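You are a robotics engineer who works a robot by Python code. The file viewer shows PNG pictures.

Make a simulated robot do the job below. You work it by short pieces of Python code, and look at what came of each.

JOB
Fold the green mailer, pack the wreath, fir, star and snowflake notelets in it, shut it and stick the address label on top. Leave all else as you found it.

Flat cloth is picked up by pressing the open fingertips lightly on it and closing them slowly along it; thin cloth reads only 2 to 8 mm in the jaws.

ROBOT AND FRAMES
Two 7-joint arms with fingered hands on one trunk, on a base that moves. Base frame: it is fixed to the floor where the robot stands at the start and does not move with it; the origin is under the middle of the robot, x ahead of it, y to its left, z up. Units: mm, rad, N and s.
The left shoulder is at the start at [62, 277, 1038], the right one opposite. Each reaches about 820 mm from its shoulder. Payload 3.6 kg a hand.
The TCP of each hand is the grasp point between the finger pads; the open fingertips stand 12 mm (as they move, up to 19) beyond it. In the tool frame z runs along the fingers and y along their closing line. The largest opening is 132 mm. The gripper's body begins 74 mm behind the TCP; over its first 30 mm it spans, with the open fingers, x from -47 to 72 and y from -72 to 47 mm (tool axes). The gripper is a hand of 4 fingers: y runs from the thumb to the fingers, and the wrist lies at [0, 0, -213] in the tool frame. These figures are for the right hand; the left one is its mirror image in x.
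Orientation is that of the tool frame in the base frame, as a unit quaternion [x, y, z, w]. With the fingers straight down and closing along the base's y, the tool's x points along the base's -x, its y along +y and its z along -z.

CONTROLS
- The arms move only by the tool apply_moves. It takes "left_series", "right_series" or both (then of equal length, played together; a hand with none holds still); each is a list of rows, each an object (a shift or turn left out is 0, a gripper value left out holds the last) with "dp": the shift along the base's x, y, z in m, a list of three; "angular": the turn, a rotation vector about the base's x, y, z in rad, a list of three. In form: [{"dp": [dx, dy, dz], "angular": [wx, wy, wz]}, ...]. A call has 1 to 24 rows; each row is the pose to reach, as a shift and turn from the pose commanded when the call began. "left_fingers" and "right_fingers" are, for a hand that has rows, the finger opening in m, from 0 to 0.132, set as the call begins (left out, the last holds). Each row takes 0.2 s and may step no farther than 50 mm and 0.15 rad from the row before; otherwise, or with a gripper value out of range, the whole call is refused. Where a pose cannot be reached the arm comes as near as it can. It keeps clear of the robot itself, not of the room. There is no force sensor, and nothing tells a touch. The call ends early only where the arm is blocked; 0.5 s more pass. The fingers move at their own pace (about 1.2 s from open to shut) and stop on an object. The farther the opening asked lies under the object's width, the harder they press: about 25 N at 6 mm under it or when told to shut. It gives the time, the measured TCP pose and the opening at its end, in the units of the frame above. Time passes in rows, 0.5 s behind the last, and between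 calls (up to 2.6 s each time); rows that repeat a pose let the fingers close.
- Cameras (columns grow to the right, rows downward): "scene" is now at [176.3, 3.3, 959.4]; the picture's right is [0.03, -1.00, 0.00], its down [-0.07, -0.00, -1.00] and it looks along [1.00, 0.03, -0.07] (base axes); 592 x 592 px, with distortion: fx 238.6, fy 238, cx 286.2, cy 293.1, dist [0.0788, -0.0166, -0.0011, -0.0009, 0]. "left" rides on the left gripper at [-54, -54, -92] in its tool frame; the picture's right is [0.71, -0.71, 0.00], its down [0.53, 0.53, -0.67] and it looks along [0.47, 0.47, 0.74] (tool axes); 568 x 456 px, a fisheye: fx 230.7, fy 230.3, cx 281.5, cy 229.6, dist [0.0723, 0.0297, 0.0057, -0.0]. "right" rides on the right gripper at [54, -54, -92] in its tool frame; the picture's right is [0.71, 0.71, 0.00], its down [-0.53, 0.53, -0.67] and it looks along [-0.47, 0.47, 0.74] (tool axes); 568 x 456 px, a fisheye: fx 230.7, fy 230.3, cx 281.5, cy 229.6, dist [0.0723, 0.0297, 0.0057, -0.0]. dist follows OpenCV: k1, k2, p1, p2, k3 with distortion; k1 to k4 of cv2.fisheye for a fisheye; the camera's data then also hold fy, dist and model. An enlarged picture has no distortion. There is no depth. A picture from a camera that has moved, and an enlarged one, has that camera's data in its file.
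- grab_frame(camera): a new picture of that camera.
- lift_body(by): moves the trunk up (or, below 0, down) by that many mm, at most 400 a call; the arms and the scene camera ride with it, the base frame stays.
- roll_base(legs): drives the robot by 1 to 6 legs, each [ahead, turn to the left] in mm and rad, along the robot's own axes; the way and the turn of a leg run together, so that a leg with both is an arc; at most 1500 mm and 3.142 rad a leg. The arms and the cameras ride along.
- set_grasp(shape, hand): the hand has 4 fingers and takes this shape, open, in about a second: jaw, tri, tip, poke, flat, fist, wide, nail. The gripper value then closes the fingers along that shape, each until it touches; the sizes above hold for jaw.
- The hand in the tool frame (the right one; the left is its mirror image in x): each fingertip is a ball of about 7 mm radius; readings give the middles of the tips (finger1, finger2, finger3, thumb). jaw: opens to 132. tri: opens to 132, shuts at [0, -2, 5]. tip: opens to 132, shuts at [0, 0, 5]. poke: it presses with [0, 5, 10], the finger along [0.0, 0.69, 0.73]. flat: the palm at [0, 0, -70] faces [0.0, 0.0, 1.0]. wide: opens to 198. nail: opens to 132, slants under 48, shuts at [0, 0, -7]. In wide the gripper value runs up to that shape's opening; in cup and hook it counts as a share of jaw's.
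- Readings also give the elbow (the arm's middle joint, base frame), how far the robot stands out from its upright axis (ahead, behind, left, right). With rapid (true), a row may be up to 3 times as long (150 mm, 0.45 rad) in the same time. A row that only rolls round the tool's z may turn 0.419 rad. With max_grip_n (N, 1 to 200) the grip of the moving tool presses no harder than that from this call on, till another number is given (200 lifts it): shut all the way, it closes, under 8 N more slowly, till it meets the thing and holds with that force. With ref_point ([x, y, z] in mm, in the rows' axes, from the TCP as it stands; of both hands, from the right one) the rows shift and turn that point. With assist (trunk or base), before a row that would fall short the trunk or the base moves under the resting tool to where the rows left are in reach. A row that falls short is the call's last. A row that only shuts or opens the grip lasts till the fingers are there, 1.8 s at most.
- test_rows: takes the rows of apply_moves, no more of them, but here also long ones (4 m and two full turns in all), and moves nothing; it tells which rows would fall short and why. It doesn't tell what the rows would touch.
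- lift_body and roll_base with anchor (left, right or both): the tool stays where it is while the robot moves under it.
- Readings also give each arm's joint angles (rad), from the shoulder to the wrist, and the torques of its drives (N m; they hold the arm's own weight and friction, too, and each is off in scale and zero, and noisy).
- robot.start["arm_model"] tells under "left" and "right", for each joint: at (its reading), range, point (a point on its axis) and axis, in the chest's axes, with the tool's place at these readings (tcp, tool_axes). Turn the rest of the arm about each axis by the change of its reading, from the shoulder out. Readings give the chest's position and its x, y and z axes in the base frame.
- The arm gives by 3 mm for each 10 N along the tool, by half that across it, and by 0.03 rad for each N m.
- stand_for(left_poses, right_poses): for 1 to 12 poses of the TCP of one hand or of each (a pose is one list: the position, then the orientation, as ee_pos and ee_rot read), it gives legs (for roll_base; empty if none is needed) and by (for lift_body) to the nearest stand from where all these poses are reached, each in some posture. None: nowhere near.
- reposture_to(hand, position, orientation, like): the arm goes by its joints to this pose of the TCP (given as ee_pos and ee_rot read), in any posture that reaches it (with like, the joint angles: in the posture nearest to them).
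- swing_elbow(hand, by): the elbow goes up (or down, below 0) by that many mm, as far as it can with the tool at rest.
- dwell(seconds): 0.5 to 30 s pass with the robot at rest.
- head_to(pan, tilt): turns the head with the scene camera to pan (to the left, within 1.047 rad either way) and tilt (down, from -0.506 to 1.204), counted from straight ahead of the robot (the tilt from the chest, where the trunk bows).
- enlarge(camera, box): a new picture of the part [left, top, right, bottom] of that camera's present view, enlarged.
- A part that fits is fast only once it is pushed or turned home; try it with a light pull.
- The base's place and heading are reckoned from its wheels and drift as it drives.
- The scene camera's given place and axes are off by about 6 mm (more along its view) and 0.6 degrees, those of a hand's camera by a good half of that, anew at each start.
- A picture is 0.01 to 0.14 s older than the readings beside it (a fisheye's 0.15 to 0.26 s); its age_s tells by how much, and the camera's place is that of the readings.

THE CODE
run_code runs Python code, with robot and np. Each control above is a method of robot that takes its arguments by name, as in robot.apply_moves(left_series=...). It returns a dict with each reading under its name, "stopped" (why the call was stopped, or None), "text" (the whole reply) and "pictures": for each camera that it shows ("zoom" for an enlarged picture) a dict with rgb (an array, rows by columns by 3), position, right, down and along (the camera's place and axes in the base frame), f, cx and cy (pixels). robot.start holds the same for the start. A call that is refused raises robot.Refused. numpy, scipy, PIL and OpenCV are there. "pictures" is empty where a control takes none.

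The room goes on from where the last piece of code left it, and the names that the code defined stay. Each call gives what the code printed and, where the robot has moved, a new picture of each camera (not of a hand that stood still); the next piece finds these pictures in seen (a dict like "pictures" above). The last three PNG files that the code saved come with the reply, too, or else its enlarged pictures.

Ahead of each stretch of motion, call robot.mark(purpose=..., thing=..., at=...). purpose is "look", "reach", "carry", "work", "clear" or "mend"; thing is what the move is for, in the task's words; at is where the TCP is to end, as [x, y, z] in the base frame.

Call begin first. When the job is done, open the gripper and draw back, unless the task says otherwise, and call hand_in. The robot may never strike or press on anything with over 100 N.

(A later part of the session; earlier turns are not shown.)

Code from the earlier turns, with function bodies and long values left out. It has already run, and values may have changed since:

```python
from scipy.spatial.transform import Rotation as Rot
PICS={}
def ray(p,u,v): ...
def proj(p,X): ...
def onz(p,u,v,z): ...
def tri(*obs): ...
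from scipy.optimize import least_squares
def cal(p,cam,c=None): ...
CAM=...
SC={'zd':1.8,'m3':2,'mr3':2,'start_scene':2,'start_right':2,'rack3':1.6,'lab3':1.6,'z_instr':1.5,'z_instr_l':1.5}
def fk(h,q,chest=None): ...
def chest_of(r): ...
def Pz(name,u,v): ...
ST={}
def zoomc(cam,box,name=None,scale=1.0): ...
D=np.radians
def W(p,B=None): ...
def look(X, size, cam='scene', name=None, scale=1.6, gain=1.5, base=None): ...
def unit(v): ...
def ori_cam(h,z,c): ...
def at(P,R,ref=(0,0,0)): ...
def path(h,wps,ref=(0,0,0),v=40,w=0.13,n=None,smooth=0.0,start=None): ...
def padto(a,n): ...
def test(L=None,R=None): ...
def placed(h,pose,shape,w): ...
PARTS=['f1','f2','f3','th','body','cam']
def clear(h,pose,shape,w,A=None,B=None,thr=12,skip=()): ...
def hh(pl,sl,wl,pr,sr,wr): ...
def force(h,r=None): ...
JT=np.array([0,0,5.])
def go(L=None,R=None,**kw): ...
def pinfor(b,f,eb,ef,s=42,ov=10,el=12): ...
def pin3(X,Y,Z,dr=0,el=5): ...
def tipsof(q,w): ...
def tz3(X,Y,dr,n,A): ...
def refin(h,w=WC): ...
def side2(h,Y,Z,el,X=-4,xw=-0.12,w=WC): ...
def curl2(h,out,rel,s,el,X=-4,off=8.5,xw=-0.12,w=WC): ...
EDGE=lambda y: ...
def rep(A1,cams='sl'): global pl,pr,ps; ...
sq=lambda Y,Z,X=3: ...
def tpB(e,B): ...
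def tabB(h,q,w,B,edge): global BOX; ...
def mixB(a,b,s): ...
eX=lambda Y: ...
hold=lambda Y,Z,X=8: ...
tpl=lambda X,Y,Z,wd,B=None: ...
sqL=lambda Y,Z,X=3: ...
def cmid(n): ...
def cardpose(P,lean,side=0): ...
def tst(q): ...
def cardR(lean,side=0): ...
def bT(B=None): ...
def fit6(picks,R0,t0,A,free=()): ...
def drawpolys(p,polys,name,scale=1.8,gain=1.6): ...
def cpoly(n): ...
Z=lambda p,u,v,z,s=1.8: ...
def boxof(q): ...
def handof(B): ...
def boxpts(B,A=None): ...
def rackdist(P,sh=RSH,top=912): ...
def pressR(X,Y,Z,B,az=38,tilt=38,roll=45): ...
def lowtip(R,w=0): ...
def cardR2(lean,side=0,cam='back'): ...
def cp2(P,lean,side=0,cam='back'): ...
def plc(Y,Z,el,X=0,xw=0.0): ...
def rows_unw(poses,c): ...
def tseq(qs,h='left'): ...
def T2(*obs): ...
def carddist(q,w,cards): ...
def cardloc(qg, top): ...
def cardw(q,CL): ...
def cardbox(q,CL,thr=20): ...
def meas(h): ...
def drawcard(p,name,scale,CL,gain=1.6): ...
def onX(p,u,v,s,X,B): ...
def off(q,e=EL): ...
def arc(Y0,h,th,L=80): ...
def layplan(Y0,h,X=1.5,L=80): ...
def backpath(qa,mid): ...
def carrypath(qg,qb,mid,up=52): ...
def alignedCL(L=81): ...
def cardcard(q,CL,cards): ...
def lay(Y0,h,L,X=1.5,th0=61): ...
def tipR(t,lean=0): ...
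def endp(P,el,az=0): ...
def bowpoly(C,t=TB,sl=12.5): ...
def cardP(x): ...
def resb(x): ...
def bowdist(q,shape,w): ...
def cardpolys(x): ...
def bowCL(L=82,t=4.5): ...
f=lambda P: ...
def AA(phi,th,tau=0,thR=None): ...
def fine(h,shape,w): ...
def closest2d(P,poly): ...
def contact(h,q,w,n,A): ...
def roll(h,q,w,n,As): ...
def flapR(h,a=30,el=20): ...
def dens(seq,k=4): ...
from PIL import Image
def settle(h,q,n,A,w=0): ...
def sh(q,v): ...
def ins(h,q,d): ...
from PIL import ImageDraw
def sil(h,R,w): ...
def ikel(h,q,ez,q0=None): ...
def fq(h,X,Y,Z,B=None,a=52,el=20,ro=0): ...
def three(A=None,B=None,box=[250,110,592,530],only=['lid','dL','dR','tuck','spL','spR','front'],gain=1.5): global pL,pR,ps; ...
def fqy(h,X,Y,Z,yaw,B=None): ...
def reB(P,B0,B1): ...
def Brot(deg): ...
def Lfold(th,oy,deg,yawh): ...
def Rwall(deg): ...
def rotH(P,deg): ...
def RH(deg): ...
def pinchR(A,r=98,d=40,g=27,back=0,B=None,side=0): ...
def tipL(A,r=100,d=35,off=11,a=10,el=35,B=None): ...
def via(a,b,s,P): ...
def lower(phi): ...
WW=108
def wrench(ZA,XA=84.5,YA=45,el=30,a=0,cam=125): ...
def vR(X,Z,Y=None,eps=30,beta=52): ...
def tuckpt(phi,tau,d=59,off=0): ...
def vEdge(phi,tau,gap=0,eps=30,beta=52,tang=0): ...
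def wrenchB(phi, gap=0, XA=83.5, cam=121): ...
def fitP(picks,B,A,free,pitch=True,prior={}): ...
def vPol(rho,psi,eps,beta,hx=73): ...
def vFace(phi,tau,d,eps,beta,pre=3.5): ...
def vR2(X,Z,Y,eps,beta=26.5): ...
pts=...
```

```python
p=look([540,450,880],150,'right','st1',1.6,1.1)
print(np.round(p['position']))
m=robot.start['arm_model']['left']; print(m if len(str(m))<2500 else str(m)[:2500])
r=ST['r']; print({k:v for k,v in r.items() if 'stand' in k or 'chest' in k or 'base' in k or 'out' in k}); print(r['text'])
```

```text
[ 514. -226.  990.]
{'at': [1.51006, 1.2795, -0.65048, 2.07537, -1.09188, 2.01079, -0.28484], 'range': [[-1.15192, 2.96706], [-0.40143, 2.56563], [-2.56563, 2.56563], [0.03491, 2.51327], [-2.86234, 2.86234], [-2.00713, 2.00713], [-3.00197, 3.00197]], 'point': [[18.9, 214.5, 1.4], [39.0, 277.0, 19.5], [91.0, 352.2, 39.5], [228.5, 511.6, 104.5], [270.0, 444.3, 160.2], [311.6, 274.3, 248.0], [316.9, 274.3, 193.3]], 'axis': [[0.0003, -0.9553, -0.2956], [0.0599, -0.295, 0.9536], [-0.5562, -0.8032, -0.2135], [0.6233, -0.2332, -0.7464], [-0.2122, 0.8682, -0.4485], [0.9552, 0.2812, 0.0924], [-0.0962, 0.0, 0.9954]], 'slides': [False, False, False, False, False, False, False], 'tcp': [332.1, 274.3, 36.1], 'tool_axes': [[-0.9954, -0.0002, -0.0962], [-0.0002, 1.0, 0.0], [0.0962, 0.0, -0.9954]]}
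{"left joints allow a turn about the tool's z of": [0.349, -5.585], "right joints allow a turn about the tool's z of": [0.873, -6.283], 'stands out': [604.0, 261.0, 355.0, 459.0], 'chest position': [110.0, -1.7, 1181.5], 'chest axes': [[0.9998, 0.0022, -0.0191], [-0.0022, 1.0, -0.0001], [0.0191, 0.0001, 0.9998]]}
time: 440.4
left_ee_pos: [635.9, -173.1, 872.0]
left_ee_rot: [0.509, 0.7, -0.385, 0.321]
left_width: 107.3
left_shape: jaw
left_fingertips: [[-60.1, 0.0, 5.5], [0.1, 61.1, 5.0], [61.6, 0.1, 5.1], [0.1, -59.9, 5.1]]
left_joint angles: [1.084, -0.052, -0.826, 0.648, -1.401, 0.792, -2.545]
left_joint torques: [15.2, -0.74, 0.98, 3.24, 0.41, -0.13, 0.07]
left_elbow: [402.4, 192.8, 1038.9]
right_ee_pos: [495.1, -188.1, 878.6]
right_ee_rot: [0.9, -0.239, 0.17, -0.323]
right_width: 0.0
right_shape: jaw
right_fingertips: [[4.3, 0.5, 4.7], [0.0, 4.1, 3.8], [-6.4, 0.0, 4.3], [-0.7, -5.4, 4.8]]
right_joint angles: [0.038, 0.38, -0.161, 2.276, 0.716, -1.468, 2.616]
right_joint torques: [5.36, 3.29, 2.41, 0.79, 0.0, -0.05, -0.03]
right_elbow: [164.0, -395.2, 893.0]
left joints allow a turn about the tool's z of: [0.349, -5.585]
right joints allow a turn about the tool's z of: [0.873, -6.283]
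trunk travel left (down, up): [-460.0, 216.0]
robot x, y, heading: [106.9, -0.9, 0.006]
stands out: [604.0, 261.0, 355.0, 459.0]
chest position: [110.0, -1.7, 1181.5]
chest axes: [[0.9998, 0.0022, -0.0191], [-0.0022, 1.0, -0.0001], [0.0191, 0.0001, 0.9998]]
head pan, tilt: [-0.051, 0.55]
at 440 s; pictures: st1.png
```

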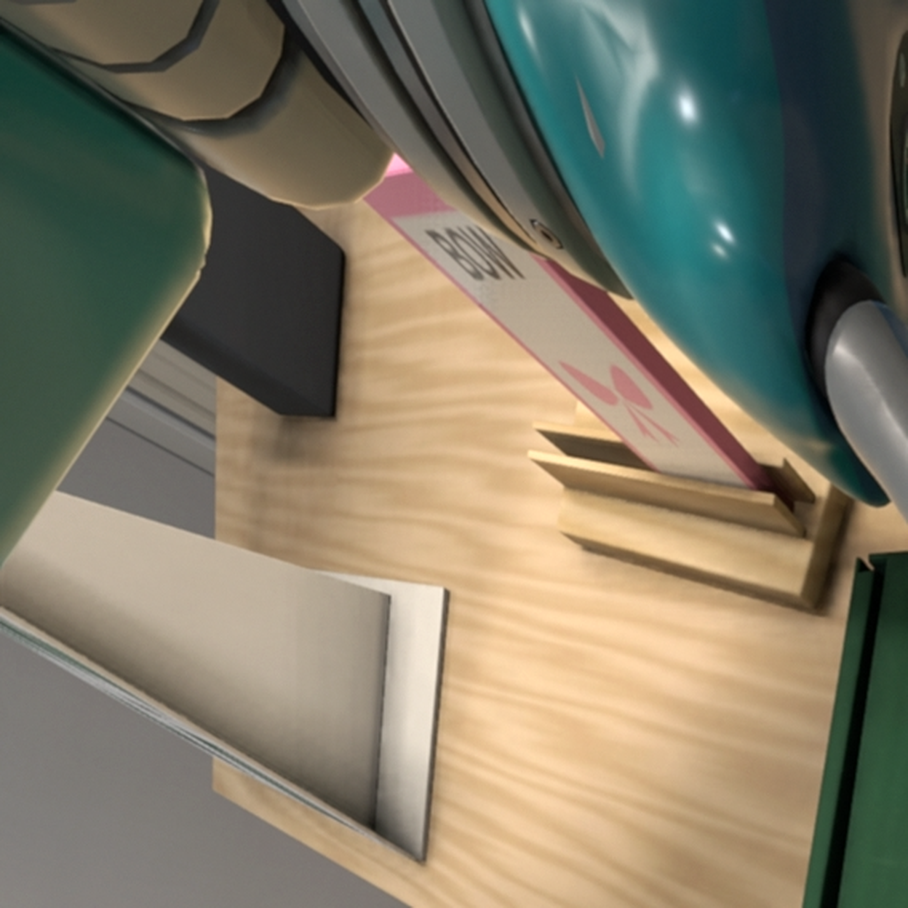

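```python
f=lambda u,v,z,n='st1': onz(*Pz(n,u,v),z).round(1)
for nm,(u,v,z) in dict(plate_rear=(447,589,803),plate_front=(425,860,803),gus_rear=(389,595,803),gus_front=(375,828,803),blk_back_bot=(344,254,800),blk_front_bot=(335,416,800),blk_frontL=(281,414,800),tab_corner=(213,789,800),tab_left=(215,450,800),rack_fl=(560,530,800),rack_fr=(818,610,800)).items(): print(nm,f(u,v,z))
o,d=ray(*Pz('st1',58,492))
for y in (480,500,520): print(y,(o+d*(y-o[1])/d[1]).round(1))
pl3=cal(PICS['l3'],'left'); pl4=cal(PICS['l4'],'left')
print('plate rear',T2((pl3,338,123,2),(pl4,372,193,2)),Z(pl3,338,123,803,2),Z(pl4,372,193,803,2))
print('plate front',Z(pl3,461,216,803,2),Z(pl4,513,303,803,2))
print('card top L',T2((pl3,153,477,2),(pl4,176,593,2)))
print('gusset rear',Z(pl3,315,184,803,2),onz(*Pz('lab3',762,722),803))
print('table back-left corner',onz(*Pz('lab4',213,688),800),onz(*Pz('lab3',338,835),800))
m=robot.start['arm_model']['left']; P=np.array(m['point']); print(np.linalg.norm(np.diff(P,axis=0),axis=1), np.linalg.norm(P[3]-P[1]),np.linalg.norm(P[5]-P[3]))
```

```text
plate_rear [598. 398. 803.]
plate_front [412.3 389.5 803. ]
gus_rear [585.3 486.9 803. ]
gus_front [414.3 478.2 803. ]
blk_back_bot [806.8 620.  800. ]
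blk_front_bot [703.  619.3 800. ]
blk_frontL [704.4 734.  800. ]
tab_corner [355.2 889.4 800. ]
tab_left [674.4 902.8 800. ]
rack_fl [644.5 274.5 800. ]
rack_fr [625.3  44.6 800. ]
480 [552.6 480.  914.9]
500 [553.7 500.  912.8]
520 [554.8 520.  910.7]
plate rear (array([599.494, 408.996, 802.979]), [1.1, 1.1]) [600.102 410.034 803.   ] [598.938 407.911 803.   ]
plate front [412.36  401.781 803.   ] [413.256 401.891 803.   ]
card top L (array([ 545.525,  827.42 , 1060.905]), [0.1, 0.1])
gusset rear [584.699 491.241 803.   ] [586.367 488.199 803.   ]
table back-left corner [875.203 923.158 800.   ] [875.737 920.343 800.   ]
[ 68.102  93.59  220.317  96.716 195.804  54.956] 313.32476761341417 289.4981001664778
at 440 s; pictures: none, as the robot has not moved
```

```python
p=look(W([-70,95,65]),70,'scene','z1',1.6,2.4)
p=look(W([-70,-95,65]),120,'right','z2',1.6,2.2)
p=look(W([-60,95,65]),120,'right','z3',1.6,2.2)
print(JT,PARTS)
```

```text
[0. 0. 5.] ['f1', 'f2', 'f3', 'th', 'body', 'cam']
at 440 s; pictures: z1.png, z2.png, z3.png
```

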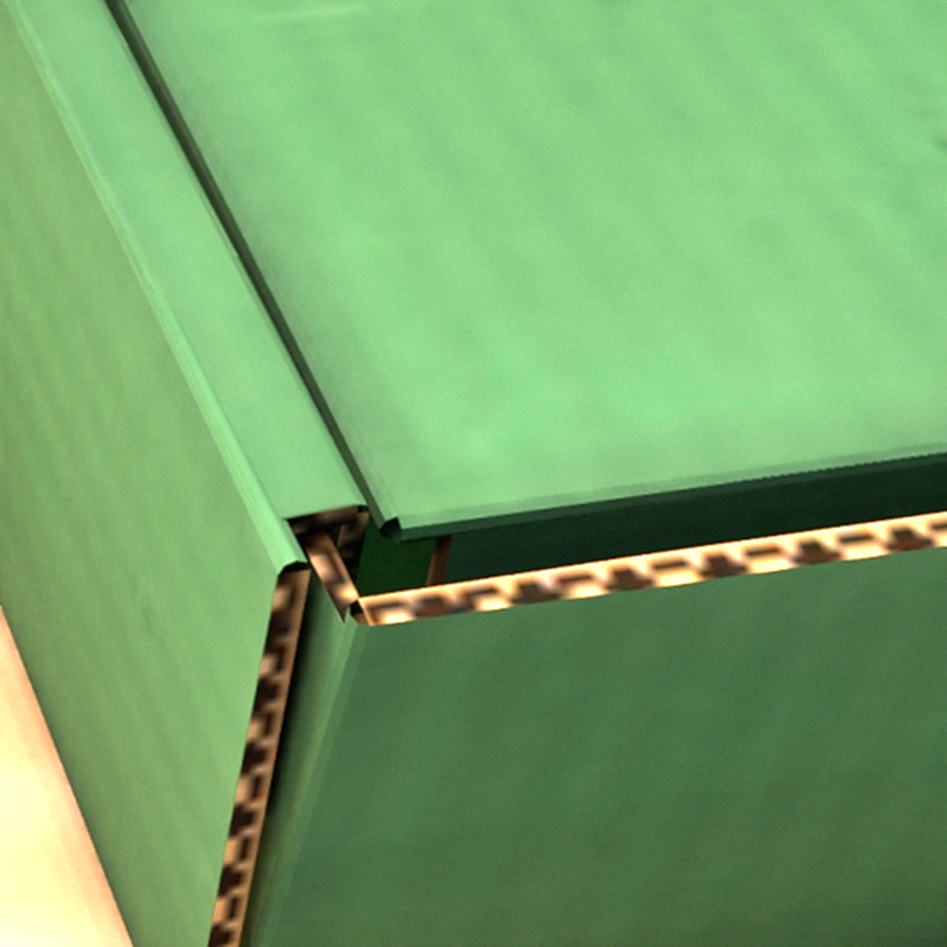

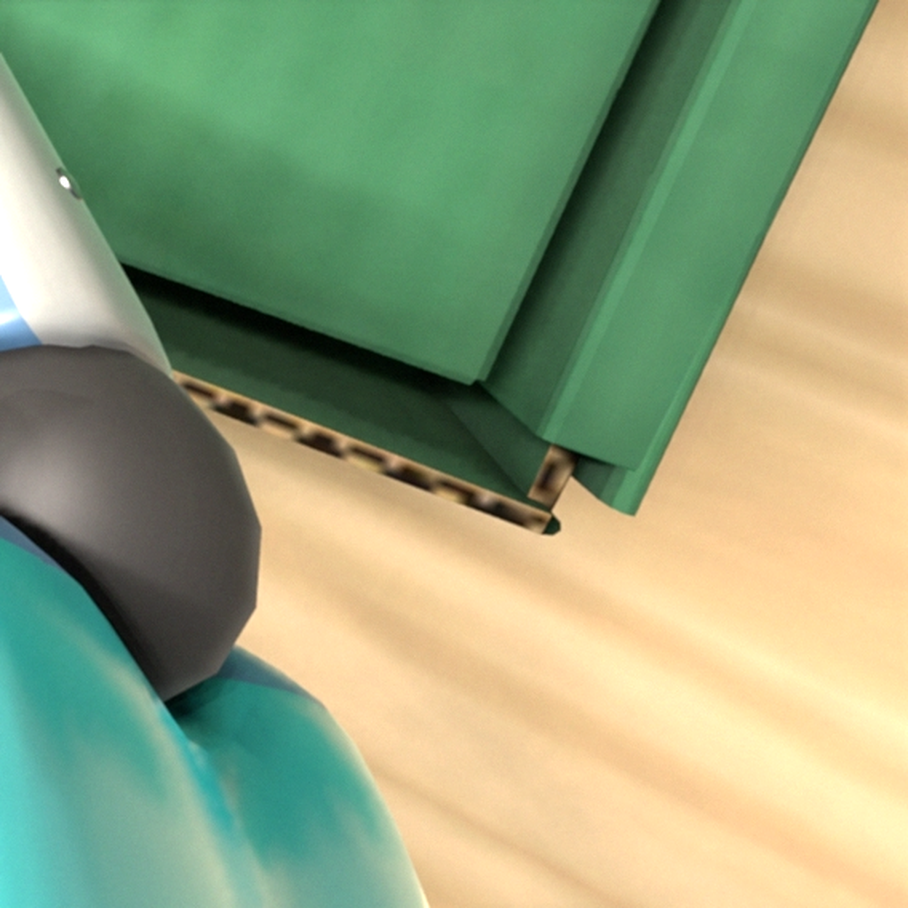

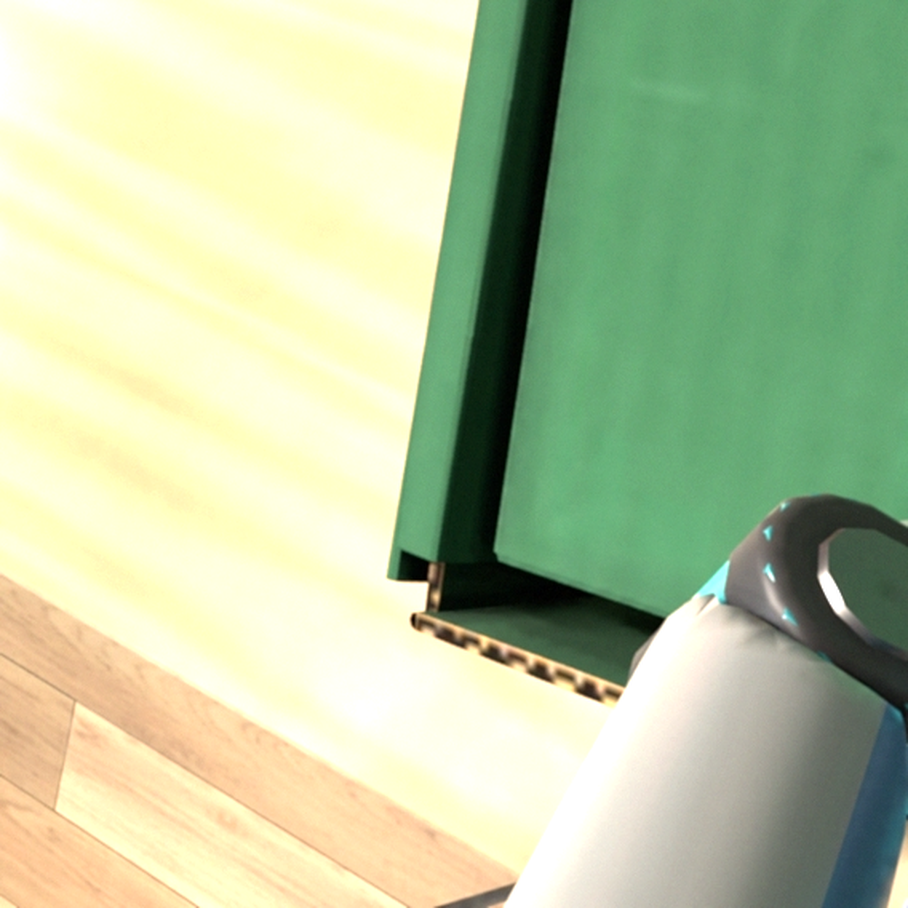

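```python
def boxd(P,lo,hi):
    c=(np.array(lo)+hi)/2; h=(np.array(hi)-lo)/2; l=np.abs(P-c)-h; return np.linalg.norm(np.maximum(l,0),axis=1)+np.minimum(l.max(1),0)
def quadpts(a,b,c,d,n=40):
    s,t=np.meshgrid(np.linspace(0,1,n),np.linspace(0,1,n)); s=s.ravel()[:,None]; t=t.ravel()[:,None]; a,b,c,d=[np.array(x,float) for x in (a,b,c,d)]
    return (a*(1-s)+b*s)*(1-t)+(d*(1-s)+c*s)*t
from scipy.spatial import cKDTree
CARD=cKDTree(quadpts((412,398,803),(562,404,1064),(548,828,1061),(398,822,803),70))
GUS=cKDTree(quadpts((412,482,803),(586,487,803),(528,486,1003),(527,486,1003),40))
DSP=dict(xf=703.5,xb=808,y0=620,y1=735,z=873,bar=695.5,xn=673,ly0=641,ly1=717)
def world_d(S):
    P=S[:,:3]; d=dict(card=CARD.query(P)[0],gus=GUS.query(P)[0]-2,plate=boxd(P,(400,398,790),(600,828,803)),table=P[:,2]-800+np.maximum(0,360-P[:,0])*5,
      blk=boxd(P,(DSP['xf'],DSP['y0'],790),(DSP['xb'],DSP['y1'],DSP['z'])),bar=boxd(P,(DSP['bar'],DSP['y0']+8,DSP['z']-6),(DSP['xf'],DSP['y1']-8,DSP['z'])),
      bow=boxd(P,(645,52,800),(668,133,910)),rack=boxd(P,(625,40,790),(880,280,835)),fern=boxd(P,(830,145,800),(856,225,925)),wall=895-P[:,0])
    return {k:v-S[:,3] for k,v in d.items()}
def armS(pts):
    S=[]
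    for a,b,r0,r1 in ((pts[1],pts[3],58,55),(pts[3],pts[5],55,42)):
        for s in np.linspace(0,1,12): S.append(list(a+s*(b-a))+[r0+s*(r1-r0),6])
    return np.array(S)
def wclear(q,w,pts=None,thr=30,shape='jaw'):
    S=placed('left',q,shape,w)
    if pts is not None: S=np.r_[S,armS(pts)]
    names=PARTS+['arm']; out={}
    for k,d in world_d(S).items():
        i=d.argmin()
        if d[i]<thr: out[k+':'+names[int(S[i,4])]]=round(float(d[i]),1)
    return out
def lq(P,az,el,ro=0):
    z=np.array([np.cos(D(az))*np.cos(D(el)),np.sin(D(az))*np.cos(D(el)),-np.sin(D(el))]); up=unit(np.array([0,0,1.])-z*z[2]); rt=np.cross(z,up)
    return at(P,ori_cam('left',z,up*np.cos(D(ro))+rt*np.sin(D(ro))),JT)
for az in (55,60,65,70,75,80):
    for el in (0,10,20):
        q=lq((682,653,873.5),az,el); print(az,el,(q[0]-213*q[1][:,2]).round(),wclear(q,0),wclear(q,22,thr=10))
```

```text
55 0 [557. 474. 874.] {'gus:body': -38.0, 'plate:body': 22.5, 'table:body': 25.5, 'blk:f3': 10.2, 'bar:f3': 2.2} {'gus:body': -38.0, 'blk:f3': 3.9, 'bar:f3': -0.3}
55 10 [559. 477. 911.] {'card:body': 27.3, 'gus:body': -39.8, 'blk:th': 10.6, 'bar:f3': 2.7} {'gus:body': -39.8, 'blk:f3': 5.1, 'bar:f3': 0.2}
55 20 [565. 485. 948.] {'card:body': 14.1, 'gus:body': -30.2, 'blk:th': 10.1, 'bar:th': 2.7} {'gus:body': -30.2, 'blk:f3': 6.4, 'bar:f3': 0.6}
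60 0 [573. 464. 874.] {'gus:body': -26.4, 'plate:body': 22.5, 'table:body': 25.5, 'blk:f3': 9.4, 'bar:f3': 1.9} {'gus:body': -26.4, 'blk:f3': 3.0, 'bar:f3': -0.5}
60 10 [575. 467. 911.] {'gus:body': -22.6, 'blk:th': 10.4, 'bar:f3': 2.4} {'gus:body': -22.6, 'blk:f3': 4.4, 'bar:f3': -0.2}
60 20 [580. 476. 948.] {'card:body': 27.0, 'gus:body': -14.1, 'blk:th': 10.0, 'bar:th': 2.6} {'gus:body': -14.1, 'blk:f3': 5.5, 'bar:f3': -0.0}
65 0 [590. 455. 874.] {'gus:body': -10.9, 'plate:body': 22.5, 'table:body': 25.5, 'blk:f3': 7.1, 'bar:f3': 1.3} {'gus:body': -10.9, 'blk:f3': 1.0, 'bar:f3': -0.7}
65 10 [591. 458. 911.] {'gus:body': -4.9, 'blk:f3': 8.5, 'bar:f3': 1.6} {'gus:body': -4.9, 'blk:f3': 2.5, 'bar:f3': -0.5}
65 20 [595. 467. 948.] {'gus:body': 3.0, 'blk:f3': 9.3, 'bar:f3': 1.4} {'gus:body': 3.0, 'blk:f3': 3.7, 'bar:f3': -0.5}
70 0 [607. 448. 874.] {'gus:body': 5.8, 'plate:body': 22.9, 'table:body': 25.5, 'blk:f3': 4.1, 'bar:f3': 0.6} {'gus:body': 5.8, 'blk:f3': -1.8, 'bar:f3': -0.8}
70 10 [609. 451. 911.] {'gus:body': 12.7, 'blk:f3': 5.6, 'bar:f3': 0.2} {'blk:f3': -0.1, 'bar:f3': -0.7}
70 20 [612. 461. 948.] {'gus:body': 20.3, 'blk:f3': 6.4, 'bar:f3': -0.5} {'blk:f3': 1.0, 'bar:f3': -1.0}
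75 0 [626. 442. 874.] {'gus:body': 22.7, 'plate:body': 27.0, 'table:body': 25.5, 'blk:f3': 1.2, 'bar:f3': -0.2} {'blk:f3': -4.6, 'bar:f3': -0.9}
75 10 [626. 446. 911.] {'blk:f3': 2.4, 'bar:f3': -1.1} {'blk:f3': -3.4, 'bar:f3': -0.9}
75 20 [629. 455. 948.] {'blk:f3': 3.6, 'bar:f3': -2.7} {'blk:f3': -1.8, 'bar:f3': -1.3}
80 0 [644. 438. 874.] {'table:body': 25.5, 'blk:f3': -2.2, 'bar:f3': -1.0} {'blk:f3': -7.4, 'bar:f3': -0.9}
80 10 [645. 442. 911.] {'blk:f3': -0.9, 'bar:f3': -2.2} {'blk:f3': -6.3, 'bar:f3': -1.0}
80 20 [646. 451. 948.] {'blk:f3': 0.2, 'bar:f3': -4.7} {'blk:f3': -4.6, 'bar:f3': -1.5}
at 440 s; pictures: none, as the robot has not moved
```

```python
LIM=np.array(robot.start['arm_model']['left']['range'])
def ik2(q,ch,ez,q0,h='left'):
    def res(x):
        P,Rt,pts,axs=fk(h,x,ch); return np.r_[P-q[0],200*Rot.from_matrix(Rt@q[1].T).as_rotvec(),0.05*(pts[3][2]-ez)]
    lim=np.array(robot.start['arm_model'][h]['range'])
    s=least_squares(res,np.clip(q0,lim[:,0]+1e-3,lim[:,1]-1e-3),bounds=(lim[:,0],lim[:,1])); P,Rt,pts,axs=fk(h,s.x,ch); return s.x,pts,np.abs(s.fun[:6]).max()
ch0=chest_of(ST['r'])
for dz in (0,-80,-160):
    ch=(ch0[0]+[0,0,dz],ch0[1])
    for az,el in ((70,10),(72,20)):
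        q=lq((682,653,873.5),az,el)
        for ez in (900,1000,1100):
            x,pts,e=ik2(q,ch,ez+dz*0.5,[1.1,0.5,0,0.8,1.0,0.8,0.5]); print(dz,az,el,x.round(2),'elbow',pts[3].round(),'err',round(e,1),wclear(q,0,pts,thr=35))
```

```text
0 70 10 [0.63 0.26 0.46 0.87 1.75 0.87 0.71] elbow [340. 352. 956.] err 0.1 {'card:arm': -47.0, 'gus:arm': 7.2, 'blk:f3': 5.6, 'bar:f3': 0.2}
0 70 10 [0.95 0.03 1.48 0.88 0.58 0.46 0.99] elbow [ 394.  279. 1000.] err 0.0 {'card:arm': -16.9, 'gus:body': 12.7, 'blk:f3': 5.6, 'bar:f3': 0.2}
0 70 10 [ 1.32  0.22  2.57  0.87 -1.21  0.62  1.89] elbow [ 443.  299. 1093.] err 0.0 {'card:arm': -25.0, 'gus:body': 12.7, 'blk:f3': 5.6, 'bar:f3': 0.2}
0 72 20 [0.66 0.28 0.47 0.93 2.03 0.96 0.47] elbow [348. 357. 964.] err 0.2 {'card:arm': -44.2, 'gus:arm': 6.6, 'blk:f3': 5.3, 'bar:f3': -1.3}
0 72 20 [0.93 0.05 1.3  0.94 1.29 0.56 0.42] elbow [ 394.  284. 1000.] err 0.0 {'card:arm': -23.9, 'gus:arm': 23.0, 'blk:f3': 5.3, 'bar:f3': -1.3}
0 72 20 [ 1.35  0.16  2.35  0.93 -0.6   0.37  1.46] elbow [ 446.  282. 1100.] err 0.0 {'card:arm': -22.9, 'gus:body': 27.2, 'blk:f3': 5.3, 'bar:f3': -1.3}
-80 70 10 [0.62 0.26 0.46 1.15 1.96 0.95 0.37] elbow [339. 352. 875.] err 0.0 {'card:arm': -46.0, 'gus:arm': 6.8, 'plate:arm': 31.5, 'table:arm': 24.4, 'blk:f3': 5.6, 'bar:f3': 0.2}
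-80 70 10 [ 1.13 -0.05  1.62  1.17  0.72  0.3   0.62] elbow [417. 240. 960.] err 0.0 {'card:arm': 7.3, 'gus:body': 12.7, 'blk:f3': 5.6, 'bar:f3': 0.2}
-80 70 10 [ 1.49  0.12  2.39  1.16 -1.16  0.42  1.93] elbow [ 456.  256. 1060.] err 0.0 {'card:arm': -2.1, 'gus:body': 12.7, 'blk:f3': 5.6, 'bar:f3': 0.2}
-80 72 20 [0.68 0.3  0.47 1.16 2.17 1.1  0.21] elbow [353. 358. 890.] err 0.1 {'card:arm': -44.8, 'gus:arm': 5.0, 'blk:f3': 5.3, 'bar:f3': -1.3}
-80 72 20 [ 1.11 -0.02  1.46  1.18  1.41  0.51  0.04] elbow [419. 249. 960.] err 0.0 {'card:arm': -1.9, 'gus:arm': 27.0, 'blk:f3': 5.3, 'bar:f3': -1.3}
-80 72 20 [ 1.49  0.09  2.21  1.17 -0.17  0.23  1.05] elbow [ 455.  247. 1060.] err 0.0 {'card:arm': -5.8, 'gus:body': 27.2, 'blk:f3': 5.3, 'bar:f3': -1.3}
-160 70 10 [0.8  0.12 0.76 1.32 1.89 0.85 0.01] elbow [376. 306. 820.] err 0.0 {'card:arm': -7.4, 'gus:arm': 11.4, 'plate:arm': 13.4, 'table:arm': -35.0, 'blk:f3': 5.6, 'bar:f3': 0.2}
-160 70 10 [ 1.28 -0.07  1.64  1.33  1.14  0.28  0.07] elbow [434. 221. 920.] err 0.0 {'card:arm': 21.9, 'gus:body': 12.7, 'blk:f3': 5.6, 'bar:f3': 0.2}
-160 70 10 [ 1.62  0.07  2.27  1.32 -1.07  0.26  1.83] elbow [ 458.  229. 1020.] err 0.0 {'card:arm': 11.7, 'gus:body': 12.7, 'blk:f3': 5.6, 'bar:f3': 0.2}
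-160 72 20 [0.76 0.34 0.47 1.29 2.24 1.22 0.02] elbow [371. 365. 831.] err 0.0 {'card:arm': -42.7, 'gus:arm': 4.1, 'plate:arm': -7.4, 'table:arm': -23.9, 'blk:f3': 5.3, 'bar:f3': -1.3}
-160 72 20 [ 1.25 -0.03  1.49  1.31  1.53  0.57 -0.24] elbow [436. 235. 920.] err 0.0 {'card:arm': 12.8, 'gus:body': 27.2, 'blk:f3': 5.3, 'bar:f3': -1.3}
-160 72 20 [1.61 0.06 2.12 1.3  0.48 0.21 0.34] elbow [ 458.  229. 1020.] err 0.0 {'card:arm': 4.6, 'gus:body': 27.2, 'blk:f3': 5.3, 'bar:f3': -1.3}
at 440 s; pictures: none, as the robot has not moved
```

```python
p=zoomc('scene',[0,90,400,330]); r=ST['r']; P,Rt,pts,axs=fk('left',r['left_joint angles'],chest_of(r)); print(P,r['left_ee_pos']); print(pts.round())
s=1.8; im=Image.fromarray(np.clip(p['rgb']*1.5,0,255).astype(np.uint8)); im=im.resize((int(im.width*s),int(im.height*s)),Image.LANCZOS); d=ImageDraw.Draw(im)
def drawS(d,p,S,s,col=(255,255,0)):
    for c in S:
        v=c[:3]-p['position']; n=unit(v); a=unit(np.cross(n,[0,0,1])); b=np.cross(n,a); t=np.linspace(0,2*np.pi,33); L=c[:3]+c[3]*(np.cos(t)[:,None]*a+np.sin(t)[:,None]*b)
        if ((L-p['position'])@p['along']).min()>5: d.line([tuple(x) for x in (proj(p,L)+.5)*s-.5],fill=col,width=1)
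S=placed('left',meas('left'),'jaw',WW)
drawS(d,p,armS(pts)[12::2],s); drawS(d,p,S[S[:,4]>=4],s,(255,0,0))
for x in (proj(p,pts[3:])+.5)*s: d.ellipse([x[0]-4,x[1]-4,x[0]+4,x[1]+4],fill=(255,0,255))
im.save('v0.png')
```

```text
[ 636.389 -173.412  872.492] [635.9, -173.1, 872.0]
[[ 128.  213. 1183.]
 [ 146.  278. 1192.]
 [ 223.  259. 1142.]
 [ 405.  191. 1039.]
 [ 483.  144. 1006.]
 [ 624.   11.  979.]
 [ 627.  -37.  951.]]
at 440 s; pictures: v0.png
```

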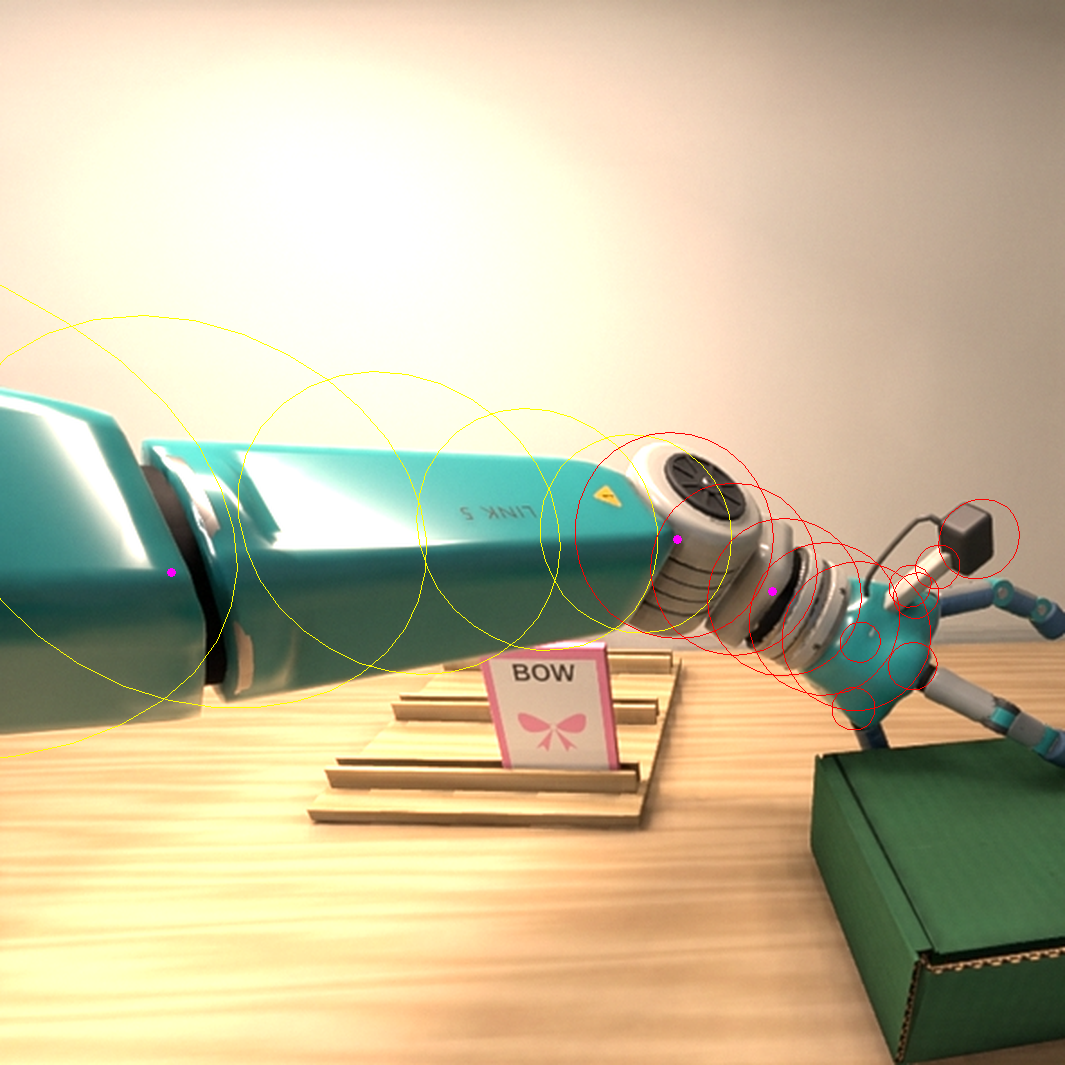

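```python
def armS(pts):
    S=[]
    for a,b,r0,r1,n in ((pts[1],pts[3],58,52,8),(pts[3],pts[4],50,48,4),(pts[4],pts[5],46,44,10)):
        for s in np.linspace(0,1,n): S.append(list(a+s*(b-a))+[r0+s*(r1-r0),6])
    return np.array(S)
print(robot.start['chest position'],robot.start['chest axes'],robot.start.get('robot x, y, heading'))
chS=chest_of(robot.start); chS=(chS[0]+[107,-1,0],chS[1])
for az,el in ((68,15),(70,15),(72,15),(70,20),(70,25)):
    q=lq((682,653,873.5),az,el)
    for ez in (900,940,980):
        x,pts,e=ik2(q,chS,ez,[1.1,0.5,0,0.8,1.0,0.8,0.5]); print(az,el,x.round(2),'elbow',pts[3].round(),'err',round(e,1),wclear(q,0,pts,thr=45))
```

```text
[20.1, -0.6, 1023.0] [[0.9954, 0.0, -0.0963], [0.0, 1.0, 0.0], [0.0963, 0.0, 0.9954]] [-1.3, -0.3, -0.001]
68 15 [ 1.28 -0.08  1.51  1.47  1.79  0.43 -0.51] elbow [444. 218. 900.] err 0.0 {'card:arm': 31.0, 'gus:body': 9.2, 'blk:f3': 7.2, 'bar:f3': 0.4}
68 15 [ 1.43 -0.07  1.75  1.47  1.71  0.26 -0.6 ] elbow [458. 208. 940.] err 0.0 {'card:arm': 29.5, 'gus:body': 9.2, 'blk:f3': 7.2, 'bar:f3': 0.4}
68 15 [ 1.58 -0.03  1.97  1.47  1.65  0.1  -0.69] elbow [468. 207. 980.] err 0.0 {'card:arm': 26.3, 'gus:body': 9.2, 'blk:f3': 7.2, 'bar:f3': 0.4}
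70 15 [ 1.27 -0.07  1.49  1.44  1.67  0.45 -0.37] elbow [444. 220. 900.] err 0.0 {'card:arm': 35.0, 'gus:body': 16.3, 'blk:f3': 6.1, 'bar:f3': -0.2}
70 15 [ 1.43 -0.06  1.74  1.44  1.5   0.28 -0.38] elbow [458. 209. 940.] err 0.0 {'card:arm': 34.0, 'gus:body': 16.3, 'blk:f3': 6.1, 'bar:f3': -0.2}
70 15 [ 1.58 -0.02  1.97  1.44  1.15  0.12 -0.19] elbow [468. 208. 980.] err 0.0 {'card:arm': 30.7, 'gus:body': 16.3, 'blk:f3': 6.1, 'bar:f3': -0.2}
72 15 [ 1.27 -0.06  1.47  1.41  1.56  0.48 -0.25] elbow [444. 222. 900.] err 0.0 {'card:arm': 38.7, 'gus:body': 23.3, 'blk:f3': 5.0, 'bar:f3': -0.9}
72 15 [ 1.43 -0.06  1.73  1.41  1.33  0.31 -0.19] elbow [458. 211. 940.] err 0.0 {'card:arm': 38.5, 'gus:body': 23.3, 'blk:f3': 5.0, 'bar:f3': -0.9}
72 15 [ 1.57 -0.02  1.96  1.41  0.84  0.17  0.13] elbow [468. 209. 980.] err 0.0 {'card:arm': 35.2, 'gus:body': 23.3, 'blk:f3': 5.0, 'bar:f3': -0.9}
70 20 [ 1.26 -0.04  1.42  1.44  1.78  0.6  -0.46] elbow [446. 229. 900.] err 0.0 {'card:arm': 28.4, 'gus:body': 20.3, 'blk:f3': 6.4, 'bar:f3': -0.5}
70 20 [ 1.42 -0.05  1.67  1.44  1.65  0.43 -0.51] elbow [459. 215. 940.] err 0.0 {'card:arm': 28.0, 'gus:body': 20.3, 'blk:f3': 6.4, 'bar:f3': -0.5}
70 20 [ 1.57 -0.01  1.9   1.44  1.49  0.26 -0.51] elbow [469. 211. 980.] err 0.0 {'card:arm': 24.7, 'gus:body': 20.3, 'blk:f3': 6.4, 'bar:f3': -0.5}
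70 25 [ 1.25 -0.    1.35  1.43  1.86  0.74 -0.5 ] elbow [447. 240. 900.] err 0.0 {'card:arm': 21.8, 'gus:arm': 24.6, 'blk:f3': 6.7, 'bar:f3': -0.4}
70 25 [ 1.41 -0.02  1.6   1.43  1.73  0.57 -0.57] elbow [461. 223. 940.] err 0.0 {'card:arm': 21.6, 'gus:body': 25.0, 'blk:f3': 6.7, 'bar:f3': -0.4}
70 25 [ 1.56  0.    1.83  1.43  1.59  0.41 -0.6 ] elbow [470. 217. 980.] err 0.0 {'card:arm': 18.8, 'gus:body': 25.0, 'blk:f3': 6.7, 'bar:f3': -0.4}
at 440 s; pictures: none, as the robot has not moved
```

```python
qL0=ST['cmd_left']; qR0=ST['cmd_right']
L=path('left',[sh(qL0,[6,2,14])+(8,),sh(qL0,[8,15,75])+(25,),sh(qL0,[0,70,170])+(35,)],ref=JT,smooth=0.6)
Rr=path('right',[vR2(-46,84,5,55)+(4.5,),vR2(-44,130,-5,56)+(22,),vR2(-25,290,-105,60)+(40,)],ref=JT,smooth=0.6)
R=[qR0]*4+Rr
Lp=padto(L,len(R))
for a,b in zip(Lp,R): print(hh(a,'jaw',WW,b,'jaw',0),clear('left',a,'jaw',WW,AA(0,87,85),thr=3),wclear(a,WW,thr=25))
test(L,R); print(ikel('right',R[-1],1050))
```

```text
(60.3, 'th', 'f1') {'back:f3': -0.2} {'table:f3': 16.6}
(63.7, 'th', 'f1') {'back:f3': 1.9} {}
(69.4, 'th', 'f1') {} {}
(77.1, 'th', 'th') {} {}
(73.3, 'th', 'cam') {} {}
(75.4, 'th', 'cam') {} {}
(86.3, 'th', 'cam') {} {}
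(102.0, 'th', 'cam') {} {}
(106.9, 'th', 'cam') {} {}
(101.4, 'th', 'th') {} {}
(107.6, 'th', 'th') {} {}
(121.9, 'th', 'th') {} {}
(140.2, 'th', 'th') {} {}
(163.2, 'th', 'th') {} {}
14 rows: every row is in reach
(array([ 0.541,  0.943,  0.125,  2.158,  1.484, -1.719,  2.961]), array([ 290.392, -522.869, 1050.   ]), np.float64(2.2737367544323206e-13))
at 440 s; pictures: scene
```

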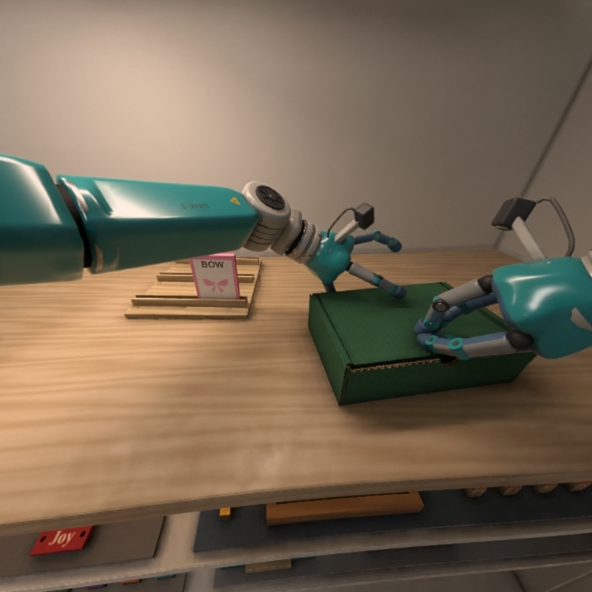

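```python
R=[qR0]*4+[vR2(-46,z,5,55) for z in (75,80,86,92)]
robot.mark(purpose='clear',thing='green mailer: let go of the shut lid',at=L[-1][0].tolist())
r=go(L,R); print(force('left'),force('right'))
three(AA(0,87,85),None,box=[290,230,592,420],only=['lid','front','spL','spR'])
```

```text
8 rows: every row is in reach
left pos [629.5, -105.5, 1042.9] err [ 0.882 -3.119  2.431] rot err [0.002, 0.004, 0.002] w 107.3 elbow [441.3, 301.0, 1093.4] 
   q [1.178, 0.349, -0.829, 1.316, -1.503, 0.92, -1.944] tau [16.46, 2.04, 3.63, 1.69, 0.33, -0.51, -0.04] 
   tips tool [[-60.1, 0.0, 5.5], [0.1, 61.1, 5.0], [60.0, -0.9, 5.1], [0.1, -59.9, 5.1]] 
   tips box [[106.5, 33.5, 289.2], [152.5, 68.8, 226.0], [78.7, 93.4, 188.9], [34.6, 58.9, 251.7]]
right pos [496.0, -187.2, 895.7] err [-0.077 -0.677 -1.265] rot err [-0.002, -0.002, 0.005] w 0.0 elbow [175.5, -393.5, 895.7] 
   q [0.072, 0.384, -0.143, 2.313, 0.733, -1.525, 2.655] tau [6.99, 3.35, 3.21, 1.52, 0.18, 0.49, -0.08] 
   tips tool [[4.3, 0.5, 4.7], [0.0, 4.1, 3.8], [-6.4, 0.0, 4.3], [-0.7, -5.4, 4.8]] 
   tips box [[-43.2, 1.2, 91.3], [-48.4, 1.2, 88.9], [-51.4, 8.1, 90.3], [-44.7, 8.1, 94.4]]
t 442.5 chest [109.5, -0.4, 1182.8] stopped None
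[-1.51   6.075  1.806] [-4.887 -3.552  3.305]
at 442 s; pictures: scene, right, left, o1.png, o2.png, o3.png
```

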